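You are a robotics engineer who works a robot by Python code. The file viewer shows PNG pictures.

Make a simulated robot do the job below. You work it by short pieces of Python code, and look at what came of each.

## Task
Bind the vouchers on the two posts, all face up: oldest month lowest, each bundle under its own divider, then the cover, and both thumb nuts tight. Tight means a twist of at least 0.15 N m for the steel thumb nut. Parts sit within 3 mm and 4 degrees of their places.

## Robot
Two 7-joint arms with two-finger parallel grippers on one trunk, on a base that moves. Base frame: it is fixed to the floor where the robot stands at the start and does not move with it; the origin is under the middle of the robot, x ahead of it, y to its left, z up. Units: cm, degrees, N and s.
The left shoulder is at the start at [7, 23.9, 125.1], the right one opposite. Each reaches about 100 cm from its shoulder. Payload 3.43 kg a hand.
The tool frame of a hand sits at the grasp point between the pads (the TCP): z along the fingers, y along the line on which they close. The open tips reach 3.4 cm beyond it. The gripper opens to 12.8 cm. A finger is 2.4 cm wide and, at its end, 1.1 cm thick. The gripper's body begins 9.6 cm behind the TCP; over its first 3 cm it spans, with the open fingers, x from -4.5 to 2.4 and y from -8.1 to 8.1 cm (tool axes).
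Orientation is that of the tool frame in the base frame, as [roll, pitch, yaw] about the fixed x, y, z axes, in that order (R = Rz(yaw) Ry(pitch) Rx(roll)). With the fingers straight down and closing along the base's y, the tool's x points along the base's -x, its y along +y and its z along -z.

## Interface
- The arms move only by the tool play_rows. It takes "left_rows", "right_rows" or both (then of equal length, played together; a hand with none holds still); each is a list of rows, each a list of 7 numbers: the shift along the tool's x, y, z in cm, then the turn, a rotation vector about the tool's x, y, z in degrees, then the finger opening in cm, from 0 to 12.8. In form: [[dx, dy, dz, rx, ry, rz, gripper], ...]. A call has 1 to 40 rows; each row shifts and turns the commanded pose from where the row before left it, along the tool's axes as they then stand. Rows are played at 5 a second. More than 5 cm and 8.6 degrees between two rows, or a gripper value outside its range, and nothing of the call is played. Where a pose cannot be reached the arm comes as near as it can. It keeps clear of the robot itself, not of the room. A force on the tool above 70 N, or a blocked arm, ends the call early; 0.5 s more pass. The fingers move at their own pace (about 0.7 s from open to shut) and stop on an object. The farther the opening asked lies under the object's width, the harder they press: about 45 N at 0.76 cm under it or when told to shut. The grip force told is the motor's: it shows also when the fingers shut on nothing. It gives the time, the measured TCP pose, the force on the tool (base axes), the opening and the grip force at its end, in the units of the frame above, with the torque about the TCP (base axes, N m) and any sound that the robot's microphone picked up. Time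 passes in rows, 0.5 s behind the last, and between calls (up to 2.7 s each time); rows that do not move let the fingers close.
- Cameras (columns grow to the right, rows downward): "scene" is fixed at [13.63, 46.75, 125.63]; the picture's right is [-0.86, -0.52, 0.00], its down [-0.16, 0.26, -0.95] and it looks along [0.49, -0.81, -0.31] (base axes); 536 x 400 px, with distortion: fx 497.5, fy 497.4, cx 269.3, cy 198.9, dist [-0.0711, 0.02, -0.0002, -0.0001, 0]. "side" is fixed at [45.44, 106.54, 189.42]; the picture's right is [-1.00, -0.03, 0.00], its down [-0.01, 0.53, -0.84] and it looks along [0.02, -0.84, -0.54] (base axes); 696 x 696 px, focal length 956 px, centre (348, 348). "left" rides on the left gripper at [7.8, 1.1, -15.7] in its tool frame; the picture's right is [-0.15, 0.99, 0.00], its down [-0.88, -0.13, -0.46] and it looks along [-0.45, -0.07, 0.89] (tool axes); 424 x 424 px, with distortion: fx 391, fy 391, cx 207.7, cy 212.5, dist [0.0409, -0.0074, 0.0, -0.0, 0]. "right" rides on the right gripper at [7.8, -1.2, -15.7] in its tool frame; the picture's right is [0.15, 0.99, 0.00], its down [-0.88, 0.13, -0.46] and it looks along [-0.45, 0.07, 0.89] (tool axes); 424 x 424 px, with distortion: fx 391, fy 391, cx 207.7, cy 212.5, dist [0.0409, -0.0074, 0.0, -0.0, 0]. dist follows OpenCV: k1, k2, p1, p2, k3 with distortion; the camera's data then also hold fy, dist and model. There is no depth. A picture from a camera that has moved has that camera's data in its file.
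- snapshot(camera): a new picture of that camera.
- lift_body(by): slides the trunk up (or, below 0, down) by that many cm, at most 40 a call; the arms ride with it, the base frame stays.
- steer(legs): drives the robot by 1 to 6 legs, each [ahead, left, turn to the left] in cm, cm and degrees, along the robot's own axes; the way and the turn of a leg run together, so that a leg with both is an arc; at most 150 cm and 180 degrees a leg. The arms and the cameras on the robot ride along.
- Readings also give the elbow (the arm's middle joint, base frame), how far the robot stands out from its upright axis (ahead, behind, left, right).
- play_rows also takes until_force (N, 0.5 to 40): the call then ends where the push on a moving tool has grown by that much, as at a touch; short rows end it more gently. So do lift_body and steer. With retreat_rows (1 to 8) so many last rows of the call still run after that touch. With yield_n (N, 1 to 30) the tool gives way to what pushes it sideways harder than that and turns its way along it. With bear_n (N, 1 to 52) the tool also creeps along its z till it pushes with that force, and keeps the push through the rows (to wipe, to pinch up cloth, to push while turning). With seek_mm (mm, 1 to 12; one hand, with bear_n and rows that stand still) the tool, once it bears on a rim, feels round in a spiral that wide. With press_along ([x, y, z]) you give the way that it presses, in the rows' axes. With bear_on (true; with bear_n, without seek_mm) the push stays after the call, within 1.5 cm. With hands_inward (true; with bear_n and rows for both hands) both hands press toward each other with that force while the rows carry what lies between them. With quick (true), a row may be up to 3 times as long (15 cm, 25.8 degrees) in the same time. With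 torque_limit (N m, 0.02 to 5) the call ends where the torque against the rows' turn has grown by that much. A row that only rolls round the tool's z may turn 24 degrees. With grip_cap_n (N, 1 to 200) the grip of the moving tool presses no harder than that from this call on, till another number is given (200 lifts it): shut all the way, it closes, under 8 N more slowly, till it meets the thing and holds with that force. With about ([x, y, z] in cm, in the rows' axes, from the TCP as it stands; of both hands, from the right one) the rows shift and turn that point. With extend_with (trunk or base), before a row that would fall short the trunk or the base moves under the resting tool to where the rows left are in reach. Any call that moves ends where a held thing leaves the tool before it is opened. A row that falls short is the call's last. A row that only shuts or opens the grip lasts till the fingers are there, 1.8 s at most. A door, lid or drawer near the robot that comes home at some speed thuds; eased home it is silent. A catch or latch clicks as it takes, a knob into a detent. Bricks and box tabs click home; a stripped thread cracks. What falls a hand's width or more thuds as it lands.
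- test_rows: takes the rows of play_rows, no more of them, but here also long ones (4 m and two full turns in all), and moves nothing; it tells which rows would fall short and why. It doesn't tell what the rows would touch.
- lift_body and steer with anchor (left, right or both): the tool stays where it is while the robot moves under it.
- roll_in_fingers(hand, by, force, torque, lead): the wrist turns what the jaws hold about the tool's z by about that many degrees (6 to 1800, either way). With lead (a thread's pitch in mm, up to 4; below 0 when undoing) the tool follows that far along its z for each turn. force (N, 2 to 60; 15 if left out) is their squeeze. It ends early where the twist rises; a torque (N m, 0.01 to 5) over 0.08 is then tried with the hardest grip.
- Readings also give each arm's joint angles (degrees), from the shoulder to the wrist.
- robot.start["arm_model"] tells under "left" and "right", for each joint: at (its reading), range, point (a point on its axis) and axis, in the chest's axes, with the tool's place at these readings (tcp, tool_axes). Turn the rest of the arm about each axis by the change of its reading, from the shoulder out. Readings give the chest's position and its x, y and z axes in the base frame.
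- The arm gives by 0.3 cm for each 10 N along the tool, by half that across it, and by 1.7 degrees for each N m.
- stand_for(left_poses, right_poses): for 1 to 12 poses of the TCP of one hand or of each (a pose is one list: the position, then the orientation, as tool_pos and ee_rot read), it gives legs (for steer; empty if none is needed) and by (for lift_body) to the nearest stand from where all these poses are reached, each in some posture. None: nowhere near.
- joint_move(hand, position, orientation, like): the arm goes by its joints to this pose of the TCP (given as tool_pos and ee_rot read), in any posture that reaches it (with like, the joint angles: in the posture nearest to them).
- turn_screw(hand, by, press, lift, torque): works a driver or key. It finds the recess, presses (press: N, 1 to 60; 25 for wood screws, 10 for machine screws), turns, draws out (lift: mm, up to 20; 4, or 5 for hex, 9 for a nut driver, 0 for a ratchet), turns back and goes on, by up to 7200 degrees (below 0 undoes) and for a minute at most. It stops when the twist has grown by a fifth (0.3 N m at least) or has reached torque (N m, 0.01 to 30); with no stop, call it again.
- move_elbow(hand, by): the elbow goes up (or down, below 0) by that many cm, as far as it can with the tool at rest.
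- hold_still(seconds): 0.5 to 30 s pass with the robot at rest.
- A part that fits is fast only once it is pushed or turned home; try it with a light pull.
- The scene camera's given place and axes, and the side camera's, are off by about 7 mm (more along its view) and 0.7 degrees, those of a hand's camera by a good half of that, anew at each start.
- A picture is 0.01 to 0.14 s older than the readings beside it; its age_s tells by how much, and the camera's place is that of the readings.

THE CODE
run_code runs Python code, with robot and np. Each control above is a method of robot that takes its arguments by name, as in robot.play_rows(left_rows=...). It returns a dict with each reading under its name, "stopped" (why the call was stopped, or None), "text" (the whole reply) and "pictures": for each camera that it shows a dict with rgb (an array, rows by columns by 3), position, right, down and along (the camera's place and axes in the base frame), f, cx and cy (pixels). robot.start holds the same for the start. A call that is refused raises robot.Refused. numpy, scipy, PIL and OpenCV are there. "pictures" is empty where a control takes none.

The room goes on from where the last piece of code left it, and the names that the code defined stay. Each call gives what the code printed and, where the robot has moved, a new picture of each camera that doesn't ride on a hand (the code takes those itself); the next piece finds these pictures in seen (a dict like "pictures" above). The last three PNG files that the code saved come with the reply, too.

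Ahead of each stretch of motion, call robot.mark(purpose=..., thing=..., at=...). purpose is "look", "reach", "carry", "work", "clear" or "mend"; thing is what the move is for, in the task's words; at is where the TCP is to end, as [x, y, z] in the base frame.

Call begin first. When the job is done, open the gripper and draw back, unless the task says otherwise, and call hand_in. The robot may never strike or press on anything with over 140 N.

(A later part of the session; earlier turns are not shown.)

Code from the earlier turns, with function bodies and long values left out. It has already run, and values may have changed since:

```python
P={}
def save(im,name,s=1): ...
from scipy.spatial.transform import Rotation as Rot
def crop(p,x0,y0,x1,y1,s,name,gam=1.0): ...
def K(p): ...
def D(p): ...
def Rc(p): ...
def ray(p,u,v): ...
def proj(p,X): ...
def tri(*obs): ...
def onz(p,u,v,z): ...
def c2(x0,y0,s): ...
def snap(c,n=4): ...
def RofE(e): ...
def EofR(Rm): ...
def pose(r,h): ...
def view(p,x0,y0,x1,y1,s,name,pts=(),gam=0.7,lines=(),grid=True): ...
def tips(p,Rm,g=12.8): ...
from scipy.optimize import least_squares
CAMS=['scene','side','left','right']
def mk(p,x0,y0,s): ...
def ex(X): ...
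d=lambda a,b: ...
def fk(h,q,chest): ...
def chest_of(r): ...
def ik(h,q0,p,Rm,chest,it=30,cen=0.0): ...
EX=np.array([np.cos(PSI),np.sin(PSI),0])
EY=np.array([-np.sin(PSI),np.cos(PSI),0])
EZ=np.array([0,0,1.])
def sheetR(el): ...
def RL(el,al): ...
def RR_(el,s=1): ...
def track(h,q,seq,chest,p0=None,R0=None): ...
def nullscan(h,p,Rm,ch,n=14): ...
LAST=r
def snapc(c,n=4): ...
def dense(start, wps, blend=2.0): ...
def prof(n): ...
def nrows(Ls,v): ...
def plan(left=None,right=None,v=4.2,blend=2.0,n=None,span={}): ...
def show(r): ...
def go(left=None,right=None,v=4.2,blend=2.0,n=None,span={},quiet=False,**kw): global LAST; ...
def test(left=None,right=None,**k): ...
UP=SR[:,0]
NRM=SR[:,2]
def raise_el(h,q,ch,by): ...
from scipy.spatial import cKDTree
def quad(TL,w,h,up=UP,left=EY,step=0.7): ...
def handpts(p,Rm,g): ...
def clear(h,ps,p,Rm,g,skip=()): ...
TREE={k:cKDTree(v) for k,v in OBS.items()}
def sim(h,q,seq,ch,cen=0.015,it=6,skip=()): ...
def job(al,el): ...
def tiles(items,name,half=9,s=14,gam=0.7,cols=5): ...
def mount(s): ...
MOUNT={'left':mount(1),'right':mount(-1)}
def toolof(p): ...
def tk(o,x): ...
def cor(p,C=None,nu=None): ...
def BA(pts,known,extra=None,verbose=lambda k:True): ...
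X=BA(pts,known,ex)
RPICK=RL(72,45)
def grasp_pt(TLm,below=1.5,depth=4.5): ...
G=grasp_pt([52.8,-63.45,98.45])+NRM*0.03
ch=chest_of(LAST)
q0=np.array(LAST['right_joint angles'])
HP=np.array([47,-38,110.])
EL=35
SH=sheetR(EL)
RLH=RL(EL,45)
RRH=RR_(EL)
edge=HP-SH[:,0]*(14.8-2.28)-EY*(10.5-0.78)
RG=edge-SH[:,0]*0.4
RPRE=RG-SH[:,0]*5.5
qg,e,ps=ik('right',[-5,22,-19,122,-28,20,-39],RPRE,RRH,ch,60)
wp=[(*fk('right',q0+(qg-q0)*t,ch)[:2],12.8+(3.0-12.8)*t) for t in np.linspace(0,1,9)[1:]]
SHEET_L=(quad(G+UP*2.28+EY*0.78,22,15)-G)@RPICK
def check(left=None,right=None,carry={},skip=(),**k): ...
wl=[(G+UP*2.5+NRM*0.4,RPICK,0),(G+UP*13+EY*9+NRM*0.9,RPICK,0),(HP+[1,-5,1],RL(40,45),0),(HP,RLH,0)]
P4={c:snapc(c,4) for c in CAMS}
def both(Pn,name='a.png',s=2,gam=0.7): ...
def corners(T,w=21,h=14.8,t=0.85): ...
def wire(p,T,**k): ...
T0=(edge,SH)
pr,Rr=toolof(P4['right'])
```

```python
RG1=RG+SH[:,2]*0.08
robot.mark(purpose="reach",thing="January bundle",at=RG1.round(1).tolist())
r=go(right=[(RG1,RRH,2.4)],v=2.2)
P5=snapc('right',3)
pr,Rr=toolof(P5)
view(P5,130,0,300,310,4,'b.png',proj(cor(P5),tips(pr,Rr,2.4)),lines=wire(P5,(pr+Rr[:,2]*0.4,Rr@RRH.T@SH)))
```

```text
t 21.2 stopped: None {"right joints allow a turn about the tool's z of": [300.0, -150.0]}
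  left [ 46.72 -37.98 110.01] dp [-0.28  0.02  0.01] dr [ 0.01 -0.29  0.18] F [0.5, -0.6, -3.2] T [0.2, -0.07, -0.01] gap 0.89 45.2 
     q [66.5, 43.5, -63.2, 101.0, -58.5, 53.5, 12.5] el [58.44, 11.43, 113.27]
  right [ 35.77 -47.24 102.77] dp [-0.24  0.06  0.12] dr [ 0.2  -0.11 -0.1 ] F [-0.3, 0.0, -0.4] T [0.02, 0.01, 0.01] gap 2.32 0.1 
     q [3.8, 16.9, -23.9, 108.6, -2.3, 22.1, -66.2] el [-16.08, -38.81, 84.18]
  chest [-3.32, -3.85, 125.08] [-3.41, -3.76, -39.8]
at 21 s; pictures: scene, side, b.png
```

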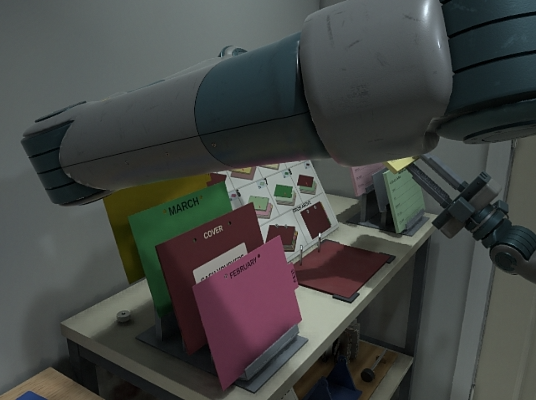

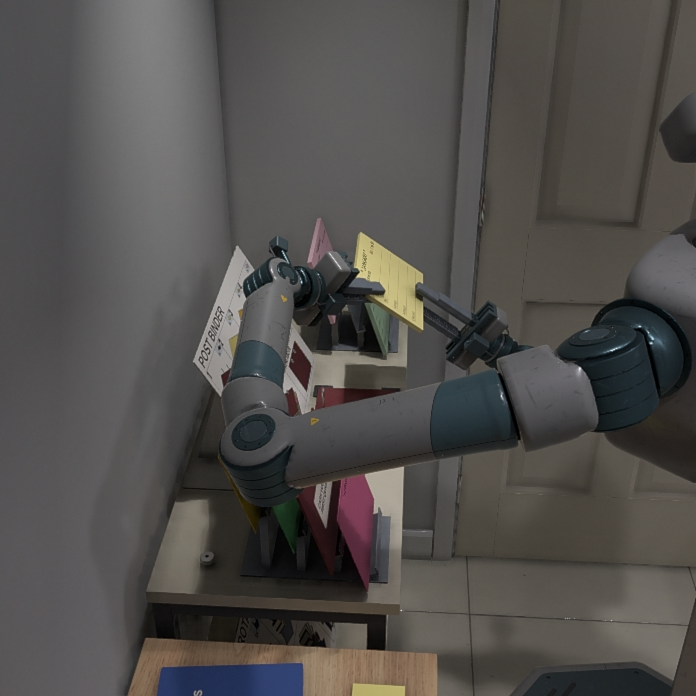

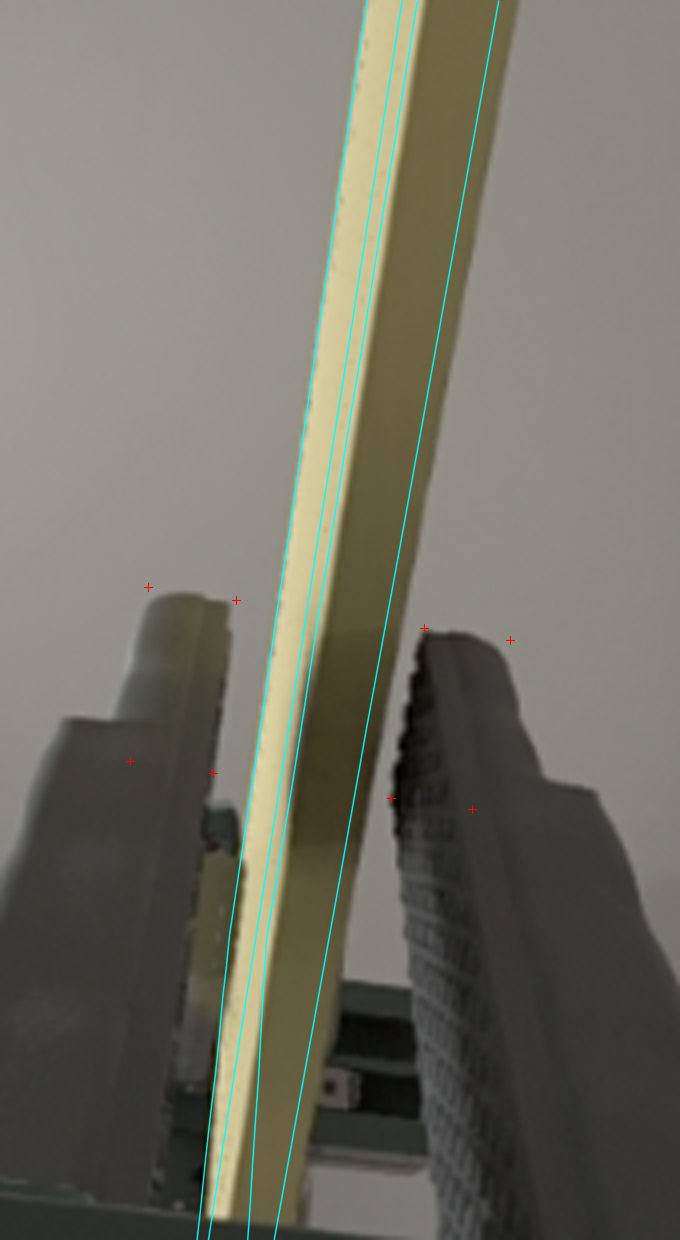

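```python
r=go(right=[(RG1,RRH,0)],n=2)
if r['right_gripper_force']>30 and r['right_finger_gap']>0.6:
    robot.mark(purpose="clear",thing="January bundle",at=(HP-RLH[:,2]*6).round(1).tolist())
    r=go(left=[(HP,RLH,2.6)],n=2)
PM=np.array([55.07,-40.93,84.65])
ROB=RL(85,55);OBP=np.array([52.5,-33.0,93.2])
def campic(h,p,Rm):
    m,Rmm=MOUNT[h];q=dict(P[h]);q['position']=p+Rm@m;q['right'],q['down'],q['along']=(Rm@Rmm).T;return q
cp=cor(campic('left',OBP,ROB));print(cp['position'],proj(cp,[PM+EY*4,PM-EY*4,PM+EY*4-EZ*4.6,PM-EY*4-EZ*4.6,PM-EY*4+EZ*1.5-EX*2]))
SHEET_R=(quad(edge+SH[:,0]*15+EY*11,22,15,SH[:,0])-RG)@RRH
def placeR(holes,el,d=14.0):  # TCP for the holes' middle (mid-plane) at 'holes'
    return holes-sheetR(el)[:,0]*d,RR_(el)
Hs=placeR(PM+EZ*1.3-EX*2.3,0)
wl=[(HP-RLH[:,2]*6,RLH,2.6),(OBP+[-1,0,12],RL(65,52),2.6),(OBP,ROB,2.6)]
wr=[(Hs[0]+[-1,-1,6],RR_(5),0),(*Hs,0)]
check(wl,wr,carry={'right':SHEET_R},skip=('yel',),blend=1.5,span={'right':(0.1,0.9)},v=3.8)
```

```text
t 22.0 stopped: None {'left_mean force': [-0.53, 0.25, -1.22], 'right_mean force': [0.5, -0.18, -0.05], "right joints allow a turn about the tool's z of": [300.0, -150.0]}
  left [ 46.72 -37.82 110.09] dp [-0.28  0.18  0.09] dr [-0.35  0.01  0.18] F [-0.6, 0.3, -0.2] T [0.12, 0.16, -0.18] gap 0.89 44.9 
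     q [66.2, 43.5, -62.9, 100.8, -58.0, 53.5, 12.1] el [58.3, 11.42, 113.01]
  right [ 35.79 -47.27 102.73] dp [-0.22  0.03  0.08] dr [-0.2   0.11 -0.1 ] F [0.0, 0.0, 0.2] T [-0.07, 0.04, 0.09] gap 0.83 44.4 
     q [3.9, 17.1, -24.0, 108.6, -2.4, 22.1, -66.3] el [-16.04, -38.83, 83.8]
  chest [-3.32, -3.84, 125.08] [-3.41, -3.76, -39.8]
t 23.0 stopped: None {'left_mean force': [-0.27, -0.15, -0.02], 'right_mean force': [0.19, 0.1, 0.09], "left joints allow a turn about the tool's z of": [190.0, -230.0]}
  left [ 46.71 -37.93 109.98] dp [-0.29  0.07 -0.02] dr [-0.08 -0.01  0.06] F [0.7, -0.5, -0.5] T [0.0, 0.02, -0.01] gap 2.54 0.1 
     q [66.4, 43.4, -63.1, 100.8, -58.2, 53.7, 12.3] el [58.48, 11.34, 113.12]
  right [ 35.77 -47.27 102.73] dp [-0.24  0.03  0.08] dr [-0.09  0.3  -0.1 ] F [-0.7, 0.1, 0.3] T [0.04, 0.15, 0.02] gap 0.82 44.2 
     q [3.9, 17.2, -24.0, 108.7, -2.4, 21.9, -66.2] el [-16.6, -38.89, 84.27]
  chest [-3.31, -3.84, 125.08] [-3.41, -3.76, -39.8]
[ 52.71 -30.63 111.24] [[159.12 180.83]
 [148.26  72.11]
 [166.24 193.08]
 [156.75  99.33]
 [174.17  58.13]]
left 13 rows q [  67.   47.  -79.  110. -108.   55.   11.] err 0.000 j6 54 60 elbow [ 58.  14. 113.] [((3.2, 12), 'mar/body'), ((4.4, 13), 'cov/body'), ((4.7, 10), 'jan/body'), ((5.5, 13), 'mar/arm'), ((6.0, 13), 'cov/arm')]
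right 13 rows q [  2.  20. -37. 109.  -5.  -8. -67.] err 0.000 j6 -8 22 elbow [-19. -39.  84.] [((6.5, 12), 'sign/sheet'), ((8.9, 6), 'grn/sheet'), ((10.1, 6), 'pink/sheet'), ((11.1, 12), 'feb/sheet'), ((11.4, 13), 'mar/sheet')]
between hands [2.3 2.3 1.8 0.8 0.4 1.9 3.4 5.  6.3 6.7 5.8 4.9 4.  3.6]
every row is in reach
at 23 s; pictures: scene, side
```

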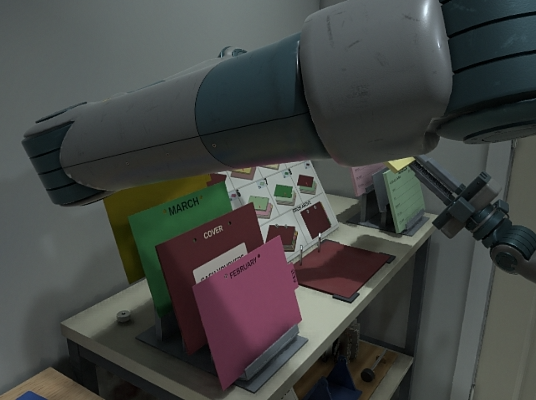

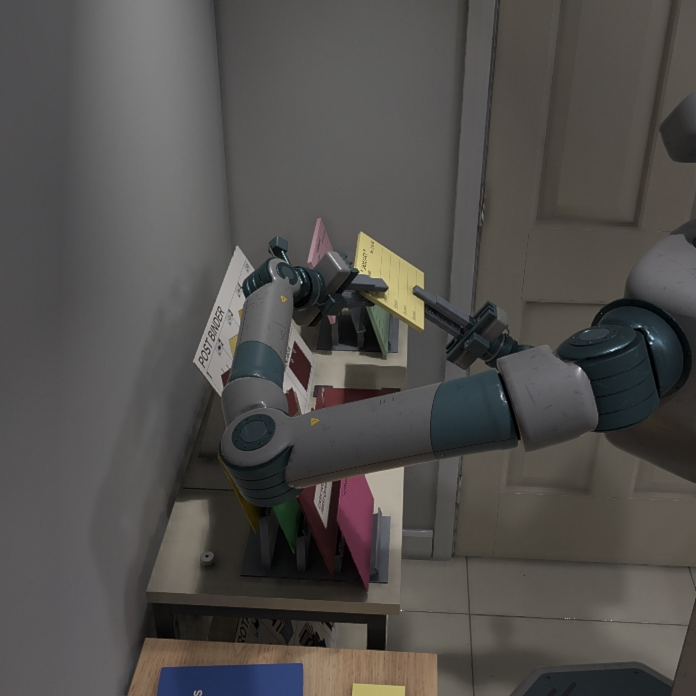

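```python
ROB=RL(85,62);OBP=np.array([53.0,-33.0,93.2])
cp=cor(campic('left',OBP,ROB));print(cp['position'],proj(cp,[PM+EY*4,PM-EY*4,PM-EY*4+EZ*1.5-EX*2]))
wl=[(HP-RLH[:,2]*8,RLH,2.6),(OBP+[-1,0,17],RL(70,56),2.6),(OBP,ROB,2.6)]
check(wl,wr,carry={'right':SHEET_R},skip=('yel',),blend=1.2,span={'right':(0.25,0.92)},n=20)
rows,path=plan(wl,wr,blend=1.2,span={'right':(0.25,0.92)},n=20)
print(((path['left'][0]-HP)@RLH)[:8]);print(np.array(rows['right_rows']).round(1))
```

```text
[ 53.14 -32.84 111.39] [[163.35 164.13]
 [148.93  47.57]
 [176.59  33.78]]
left 20 rows q [  71.   44.  -81.  107. -104.   62.   11.] err 0.000 j6 54 67 elbow [ 59.  12. 115.] [((4.2, 20), 'mar/body'), ((5.8, 18), 'jan/body'), ((5.9, 20), 'cov/body'), ((6.4, 0), 'jan/arm'), ((6.4, 0), 'mar/arm')]
right 20 rows q [  2.  20. -37. 109.  -5.  -8. -67.] err 0.000 j6 -8 22 elbow [-19. -39.  84.] [((6.5, 19), 'sign/sheet'), ((8.9, 12), 'grn/sheet'), ((10.1, 12), 'pink/sheet'), ((11.1, 19), 'feb/sheet'), ((11.4, 20), 'mar/sheet')]
between hands [2.3 2.3 2.3 2.3 2.5 2.4 2.2 2.7 2.2 2.1 3.4 5.2 6.5 6.2 6.  6.2 6.1 5.3
 4.6 3.9 3.6]
every row is in reach
[[ 0.    0.    0.  ]
 [ 0.    0.   -0.61]
 [ 0.    0.   -2.09]
 [-0.   -0.   -4.44]
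 [-0.01 -0.02 -7.06]
 [-0.1  -0.33 -7.81]
 [-0.2  -0.65 -7.63]
 [-0.3  -0.98 -7.45]]
[[ 0.   0.   0.   0.   0.   0.   0. ]
 [ 0.   0.   0.   0.   0.   0.   0. ]
 [ 0.   0.   0.   0.   0.   0.   0. ]
 [ 0.   0.   0.   0.   0.   0.   0. ]
 [ 0.   0.   0.   0.   0.   0.   0. ]
 [-0.2  0.3 -0.1 -0.9  0.  -0.   0. ]
 [-0.4  0.7 -0.3 -2.1  0.  -0.   0. ]
 [-0.7  1.1 -0.5 -3.3  0.   0.   0. ]
 [-0.7  1.2 -0.5 -3.7 -0.  -0.   0. ]
 [-0.7  1.3 -0.4 -3.7 -0.   0.   0. ]
 [-0.7  1.3 -0.3 -3.7  0.  -0.   0. ]
 [-0.7  1.3 -0.2 -3.7 -0.   0.   0. ]
 [-0.7  1.3 -0.1 -3.7  0.  -0.   0. ]
 [-0.7  1.4 -0.1 -3.7 -0.   0.   0. ]
 [-0.6  2.   0.1 -2.9  0.  -0.   0. ]
 [-0.4  2.   0.2 -1.8 -0.   0.   0. ]
 [-0.3  1.5  0.2 -1.2  0.  -0.   0. ]
 [-0.2  0.9  0.1 -0.7 -0.   0.   0. ]
 [-0.1  0.3  0.  -0.2  0.   0.   0. ]
 [ 0.   0.   0.   0.   0.   0.   0. ]]
at 23 s; pictures: scene, side
```

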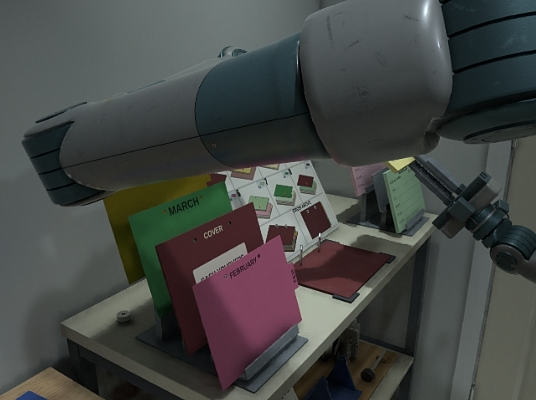

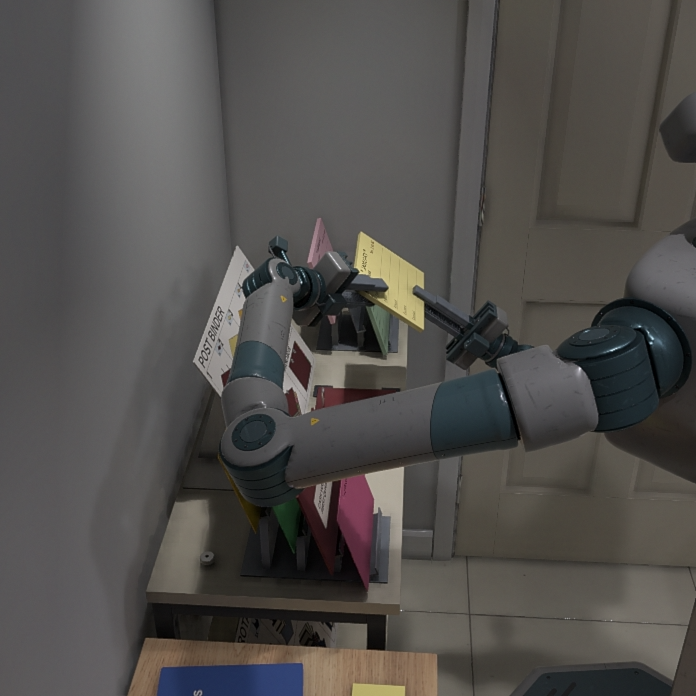

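```python
OBP=np.array([53.3,-32.2,93.2])
wl=[(HP-RLH[:,2]*8,RLH,2.6),(OBP+[-1,0,17],RL(70,56),2.6),(OBP,ROB,2.6)]
robot.mark(purpose="carry",thing="January bundle",at=Hs[0].round(1).tolist())
r=go(wl,wr,blend=1.2,span={'right':(0.25,0.92)},n=20)
P6={c:snapc(c,6) for c in CAMS}
both(P6)
view(P6['left'],90,0,270,200,7,'b.png',proj(cor(P6['left']),[X[k] for k in X if k[:4]=='post']))
```

```text
t 27.9 stopped: None {"left joints allow a turn about the tool's z of": [180.0, -170.0], "right joints allow a turn about the tool's z of": [200.0, -190.0]}
  left [ 53.18 -32.25  93.43] dp [-0.12 -0.05  0.23] dr [-0.11 -0.23  0.27] F [-0.2, -0.3, 0.9] T [0.01, -0.05, -0.02] gap 2.54 0.0 
     q [70.5, 45.8, -79.9, 108.9, -104.6, 62.1, 10.9] el [58.7, 12.72, 114.97]
  right [ 38.64 -40.16  85.93] dp [-0.14  0.14 -0.02] dr [ 0.1  0.1 -0.3] F [-0.5, -0.2, 0.1] T [-0.01, 0.19, 0.0] gap 0.82 45.4 
     q [1.6, 20.1, -37.0, 110.0, -6.9, -9.2, -66.2] el [-18.94, -38.57, 84.01]
  chest [-3.33, -3.82, 125.06] [-3.41, -3.76, -39.8]
at 28 s; pictures: scene, side, a.png, b.png
```

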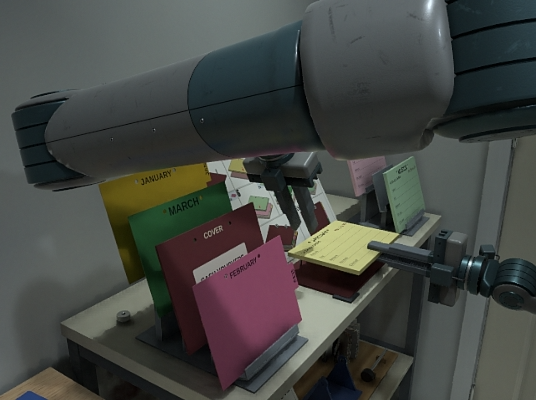

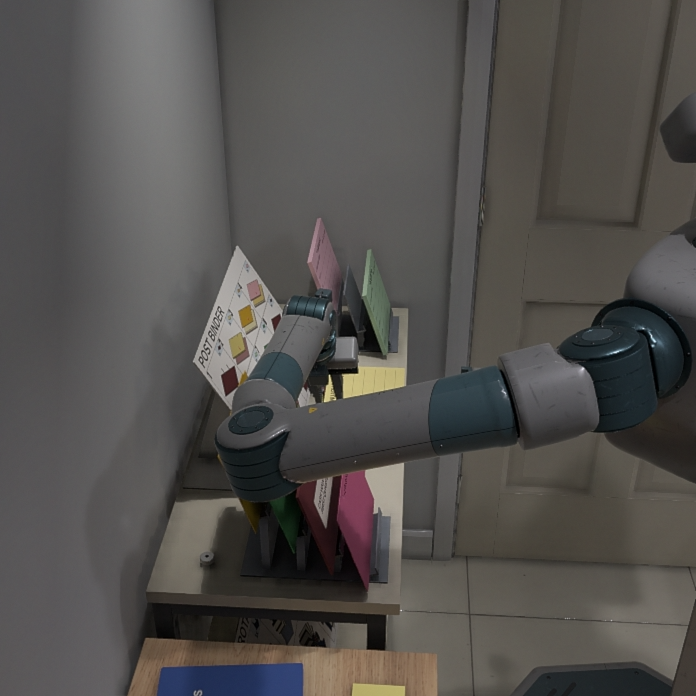

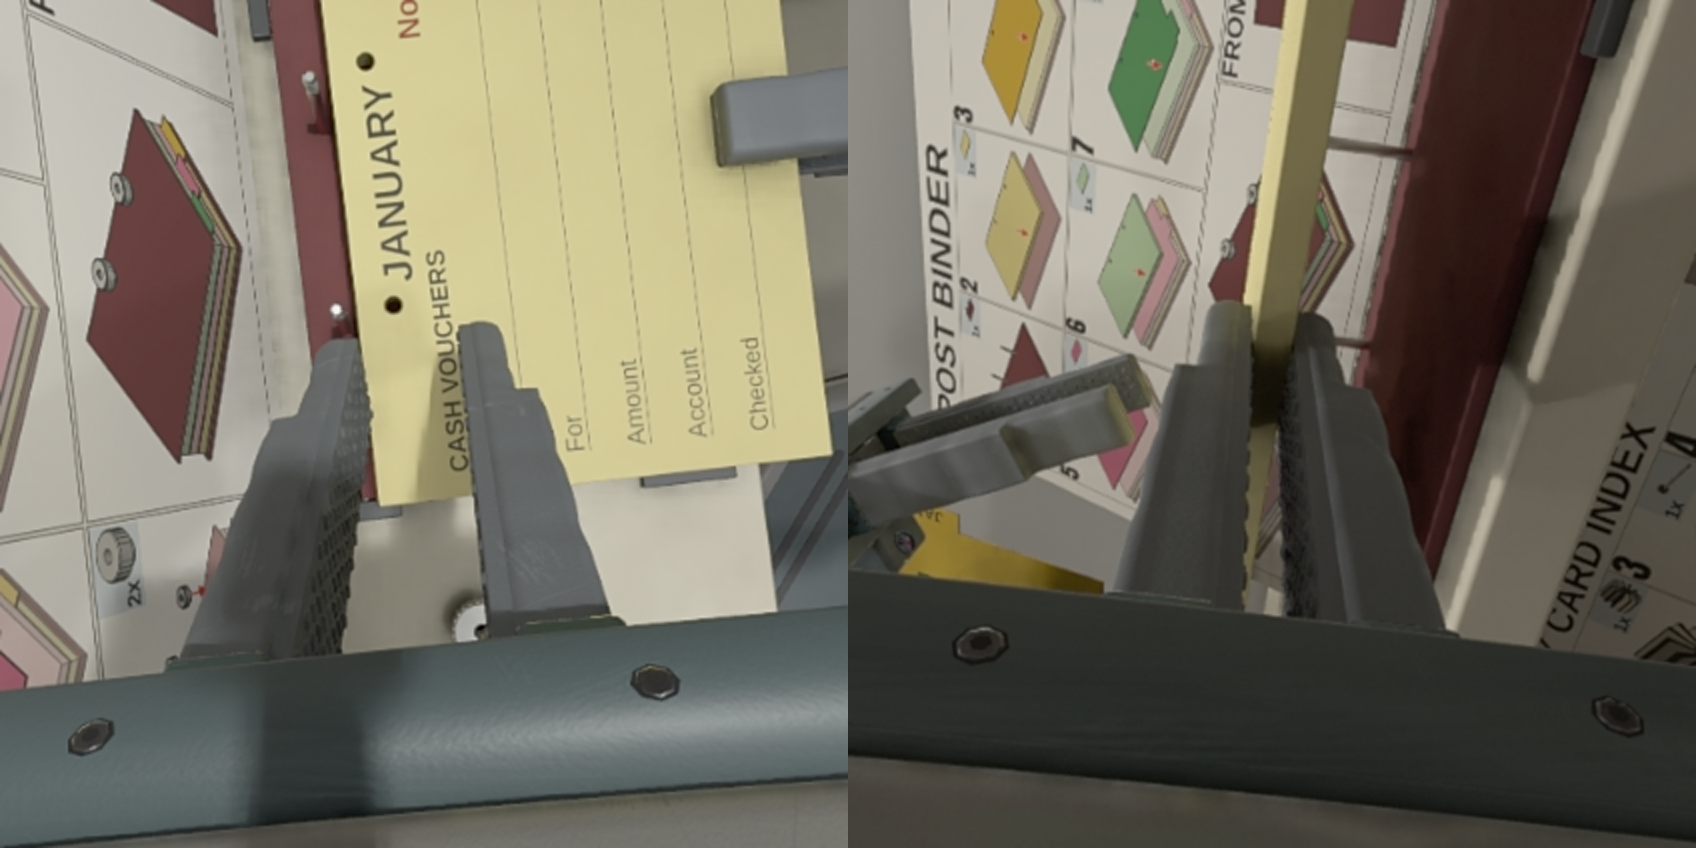

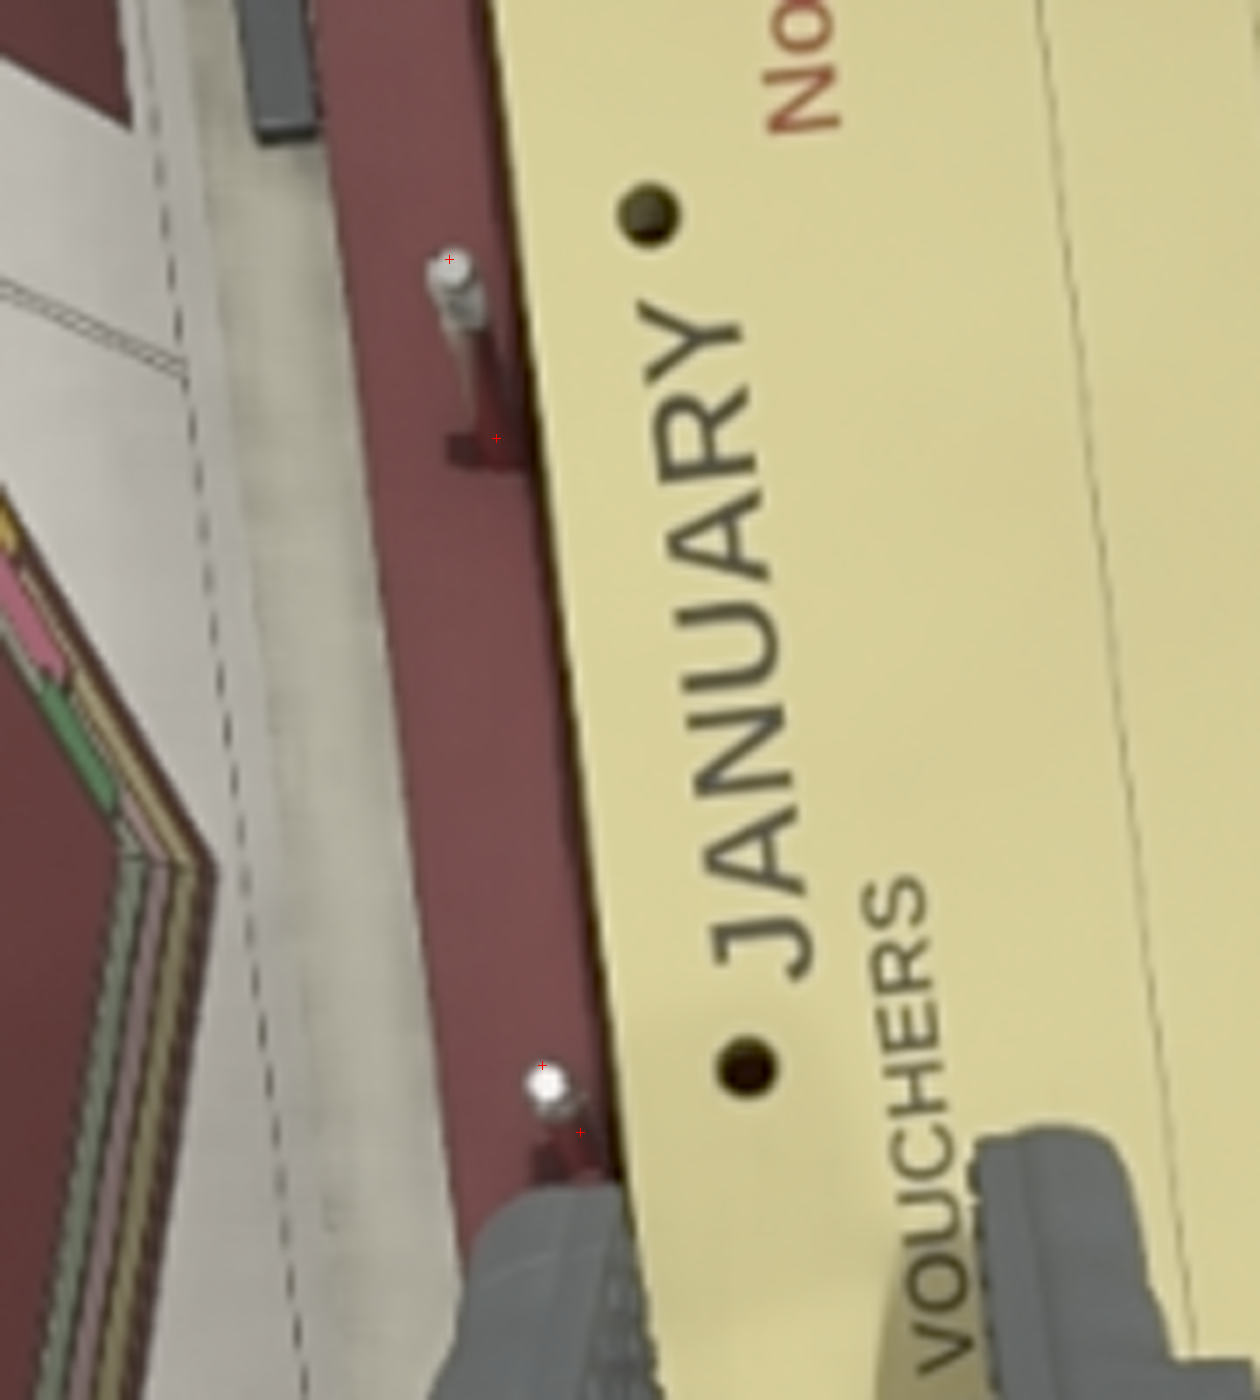

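```python
from scipy.ndimage import map_coordinates,gaussian_filter
def circle(p,u,v,r0,dr=2.0,it=3,full=False,angs=None):
    im=np.asarray(p['rgb'],float);an=np.linspace(0,2*np.pi,36,endpoint=False) if angs is None else angs
    for k in range(it):
        rs=np.arange(r0-dr,r0+dr,0.05);E=[];Wt=[]
        for a in an:
            pr=np.array([map_coordinates(im[max(0,int(v)-40):int(v)+40,max(0,int(u)-40):int(u)+40,c],[v+rs*np.sin(a)-max(0,int(v)-40),u+rs*np.cos(a)-max(0,int(u)-40)],order=3) for c in range(3)])
            g=np.linalg.norm(np.gradient(pr,axis=1),axis=0);i=g.argmax();m=(g>0.5*g[i])&(np.abs(rs-rs[i])<1.2);rr=((g[m]-.5*g[i])*rs[m]).sum()/(g[m]-.5*g[i]).sum()
            E.append([u+rr*np.cos(a),v+rr*np.sin(a)]);Wt.append(g[i])
        E=np.array(E);Wt=np.array(Wt)/np.mean(Wt)
        def f(x):
            d=E-x[:2];th=np.arctan2(d[:,1],d[:,0]);return np.r_[(np.linalg.norm(d,axis=1)-x[2]-x[3]*np.cos(2*th)-x[4]*np.sin(2*th))*Wt.clip(0,1),x[3:]*1.0]
        s=least_squares(f,[u,v,r0,0,0],loss='soft_l1',f_scale=0.2);u,v,r0=s.x[:3];dr=min(dr,1.6)
    return (u,v,r0,float(np.std(s.fun)))
def pair(p,a,b,dz=0):
    q=cor(p);zs=np.linspace(78,95,1701);oa,da=ray(q,*a[:2]);ob,db=ray(q,*b[:2])
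    A=oa+np.outer((zs+dz/2-oa[2])/da[2],da);B=ob+np.outer((zs-dz/2-ob[2])/db[2],db);i=np.abs(np.linalg.norm(A-B,axis=1)-8).argmin();return A[i],B[i]
def yawof(A,B): return np.degrees(np.arctan2(-(A-B)[0],(A-B)[1]))
f6=c2(90,0,7);pl=P6['left']
hL=circle(pl,*f6(747,1068),4.5);hR=circle(pl,*f6(649,215),4.5);tL=circle(pl,*f6(546,1083),2.5,1.2);tR=circle(pl,*f6(451,269),2.5,1.2)
print(np.array([hL,hR,tL,tR]))
A,B=pair(pl,hL,hR);C_,D_=pair(pl,tL,tR);print(A,B,yawof(A,B));print(C_,D_,yawof(C_,D_))
tiles([(n_,(pl,*c[:2])) for n_,c in zip('hL hR tL tR'.split(),[hL,hR,tL,tR])],'a.png',11,16,1.0,4)
view(P6['right'],180,40,320,200,7,'b.png',proj(cor(P6['right']),[X[k] for k in X if k[:4]=='post']),gam=0.5)
```

```text
[[196.24 152.06   4.48   0.06]
 [182.21  30.32   4.57   0.07]
 [167.65 154.26   2.37   0.07]
 [153.59  37.95   2.65   0.24]]
[ 53.24 -36.37  85.97] [ 52.91 -44.37  85.97] -2.3837326602322753
[ 55.2  -36.73  84.77] [ 54.9  -44.72  84.77] -2.1101020588676573
at 28 s; pictures: a.png, b.png
```

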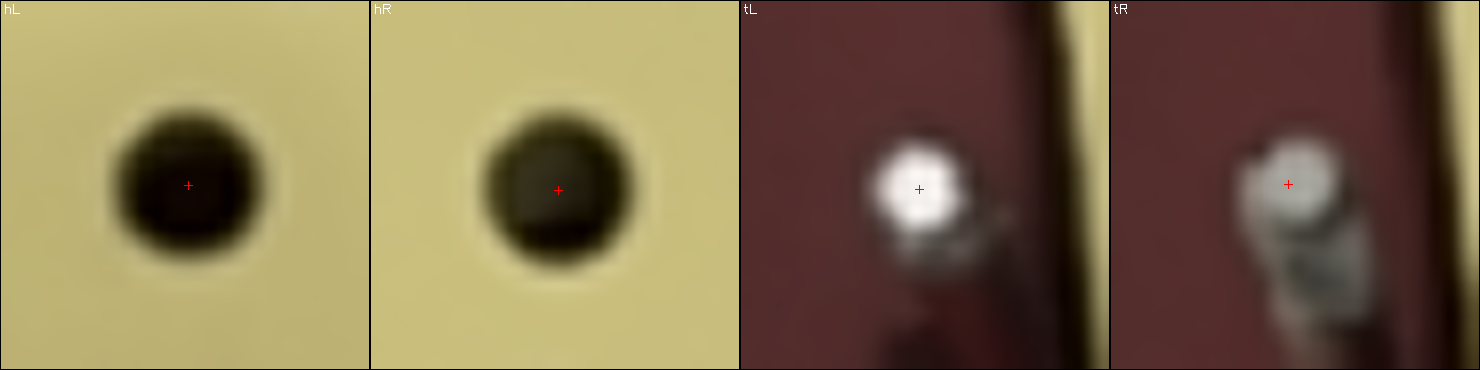

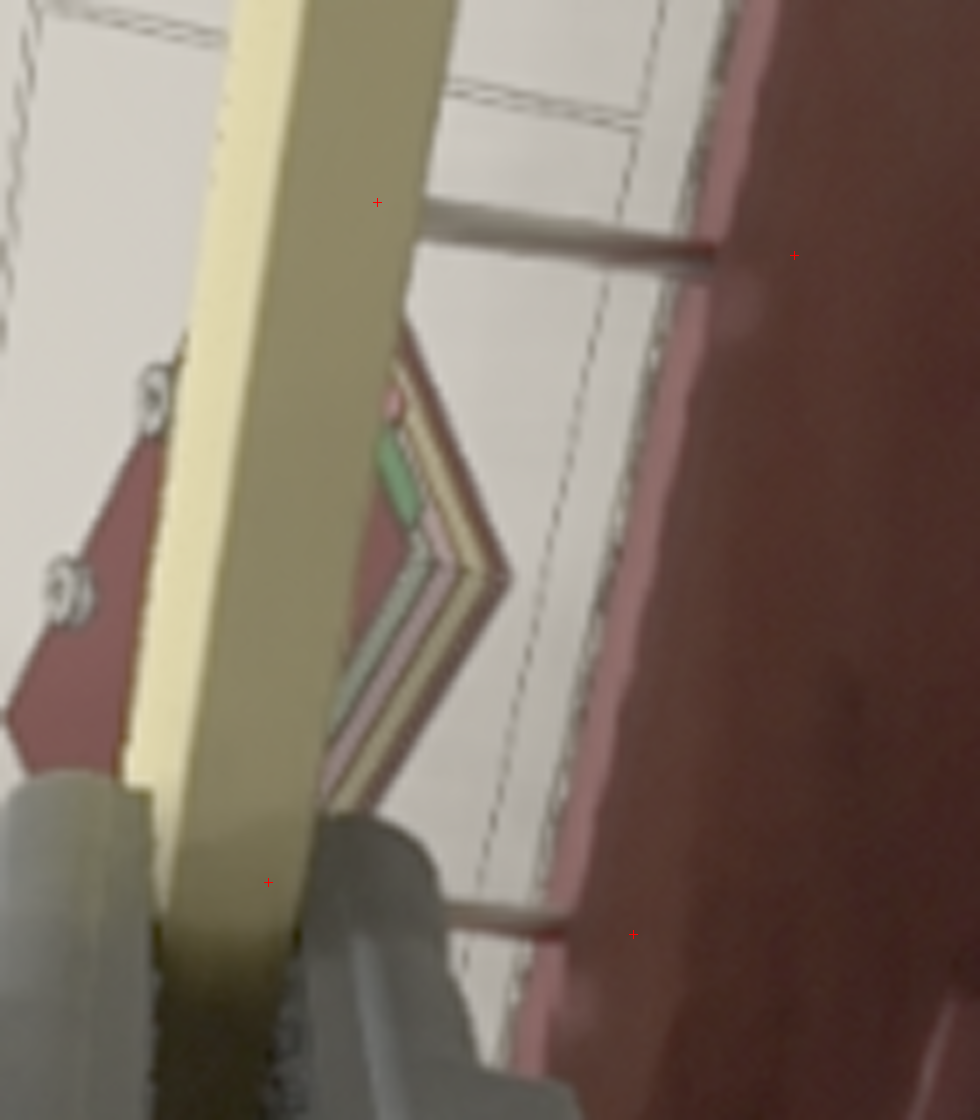

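```python
def edgepts(p,a,b,w=3,n=20):
    im=np.asarray(p['rgb'],float);a=np.array(a,float);b=np.array(b,float);t=(b-a)/np.linalg.norm(b-a);nn=np.array([-t[1],t[0]]);s=np.arange(-w,w,0.1);out=[]
    from scipy.ndimage import spline_filter
    F=[spline_filter(im[:,:,c]) for c in range(3)]
    for k in np.linspace(0,1,n):
        c0=a+(b-a)*k;xy=c0[:,None]+nn[:,None]*s
        pr=np.array([map_coordinates(F[c],xy[::-1],order=3,prefilter=False,mode='nearest') for c in range(3)]);g=np.linalg.norm(np.gradient(pr,axis=1),axis=0);i=g.argmax();m=(g>.5*g[i])&(abs(s-s[i])<1.2)
        out.append(c0+nn*((g[m]-.5*g[i])*s[m]).sum()/(g[m]-.5*g[i]).sum())
    return np.array(out)
def intool(p,uv,zt):
    pr,Rr=toolof(p);out=[]
    for u,v in uv:
        o,d_=ray(cor(p),u,v);o=Rr.T@(o-pr);d_=Rr.T@d_;out.append(o+d_*(zt-o[2])/d_[2])
    return np.array(out)
f7=c2(180,40,7);prc=P6['right']
for nm,a,b,zt in[('far top',(233,10),(192,300),15.3),('far top',(172,440),(127,740),15.3),('near top',(305,10),(190,750),.5),('near bot',(457,10),(408,290),.5)]:
    print(nm,intool(prc,edgepts(prc,f7(*a),f7(*b),2.5,4),zt)[:,:2].round(2).tolist())
tR=(154.15,37.6);C_,D_=pair(pl,tL,tR);print(C_,D_,yawof(C_,D_))
q=cor(pl)
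for nm,a,b in[('top',(322/2,10/2),(358/2,320/2)),('bottom',(803/2,200/2),(830/2,440/2)),('left',(580/2,483/2),(820/2,455/2))]:
    e=edgepts(pl,a,b,3,4);print(nm,[((onz(q,*uv,A[2])-(A+B)/2)@sheetR(0))[:2].round(2).tolist() for uv in e])
```

```text
far top [[5.56, -0.59], [4.64, -0.59], [3.69, -0.59], [2.7, -0.57]]
far top [[1.21, -0.58], [0.1, -0.57], [-1.04, -0.58], [-2.23, -0.56]]
near top [[6.51, -0.46], [5.25, -0.45], [3.88, -0.45], [2.39, -0.45]]
near bot [[6.63, 0.37], [6.16, 0.37], [5.69, 0.38], [5.19, 0.37]]
[ 55.19 -36.72  84.84] [ 54.86 -44.71  84.84] -2.4014925863930863
top [[1.2, -5.78], [1.21, -2.41], [1.22, 0.98], [1.23, 4.39]]
bottom [[-13.63, 2.22], [-13.62, 4.85], [-13.61, 7.48], [-13.61, 10.1]]
left [[-5.39, 10.48], [-8.02, 10.53], [-10.64, 10.5], [-13.23, 10.55]]
at 28 s; pictures: none, as the robot has not moved
```

```python
def Tfrom(A,B,t,el=0,hd=13.6):
    y=yawof(A,B);Rm=RofE([0,-el,y]);return ((A+B)/2-Rm[:,0]*hd-Rm[:,2]*t/2,Rm)
T=Tfrom(A,B,0.82)
bl=lambda p:[proj(cor(p),np.linspace(X[a],X[b],12)) for a,b in[('base far left','base far right'),('base near left','base near right'),('base near left','base far left'),('base near right','base far right')]]
view(P6['scene'],270,200,420,310,9,'a.png',proj(cor(P6['scene']),tips(*pose(LAST,'right'),0.82)),lines=wire(P6['scene'],T,t=.82))
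view(prc,170,0,424,300,5,'b.png',proj(cor(prc),[C_,D_]),lines=wire(prc,T,t=.82)+bl(prc),gam=0.45)
view(P['scene'],290,225,335,275,22,'c.png',proj(cor(P['scene']),[C_,D_]))
print(toolof(prc)[0],np.degrees(Rot.from_matrix(toolof(prc)[1]@RR_(0).T).as_rotvec()),toolof(pl)[0])
```

```text
[ 38.76 -40.33  85.99] [ 0.13  0.08 -0.18] [ 53.31 -32.17  93.4 ]
at 28 s; pictures: a.png, b.png, c.png
```

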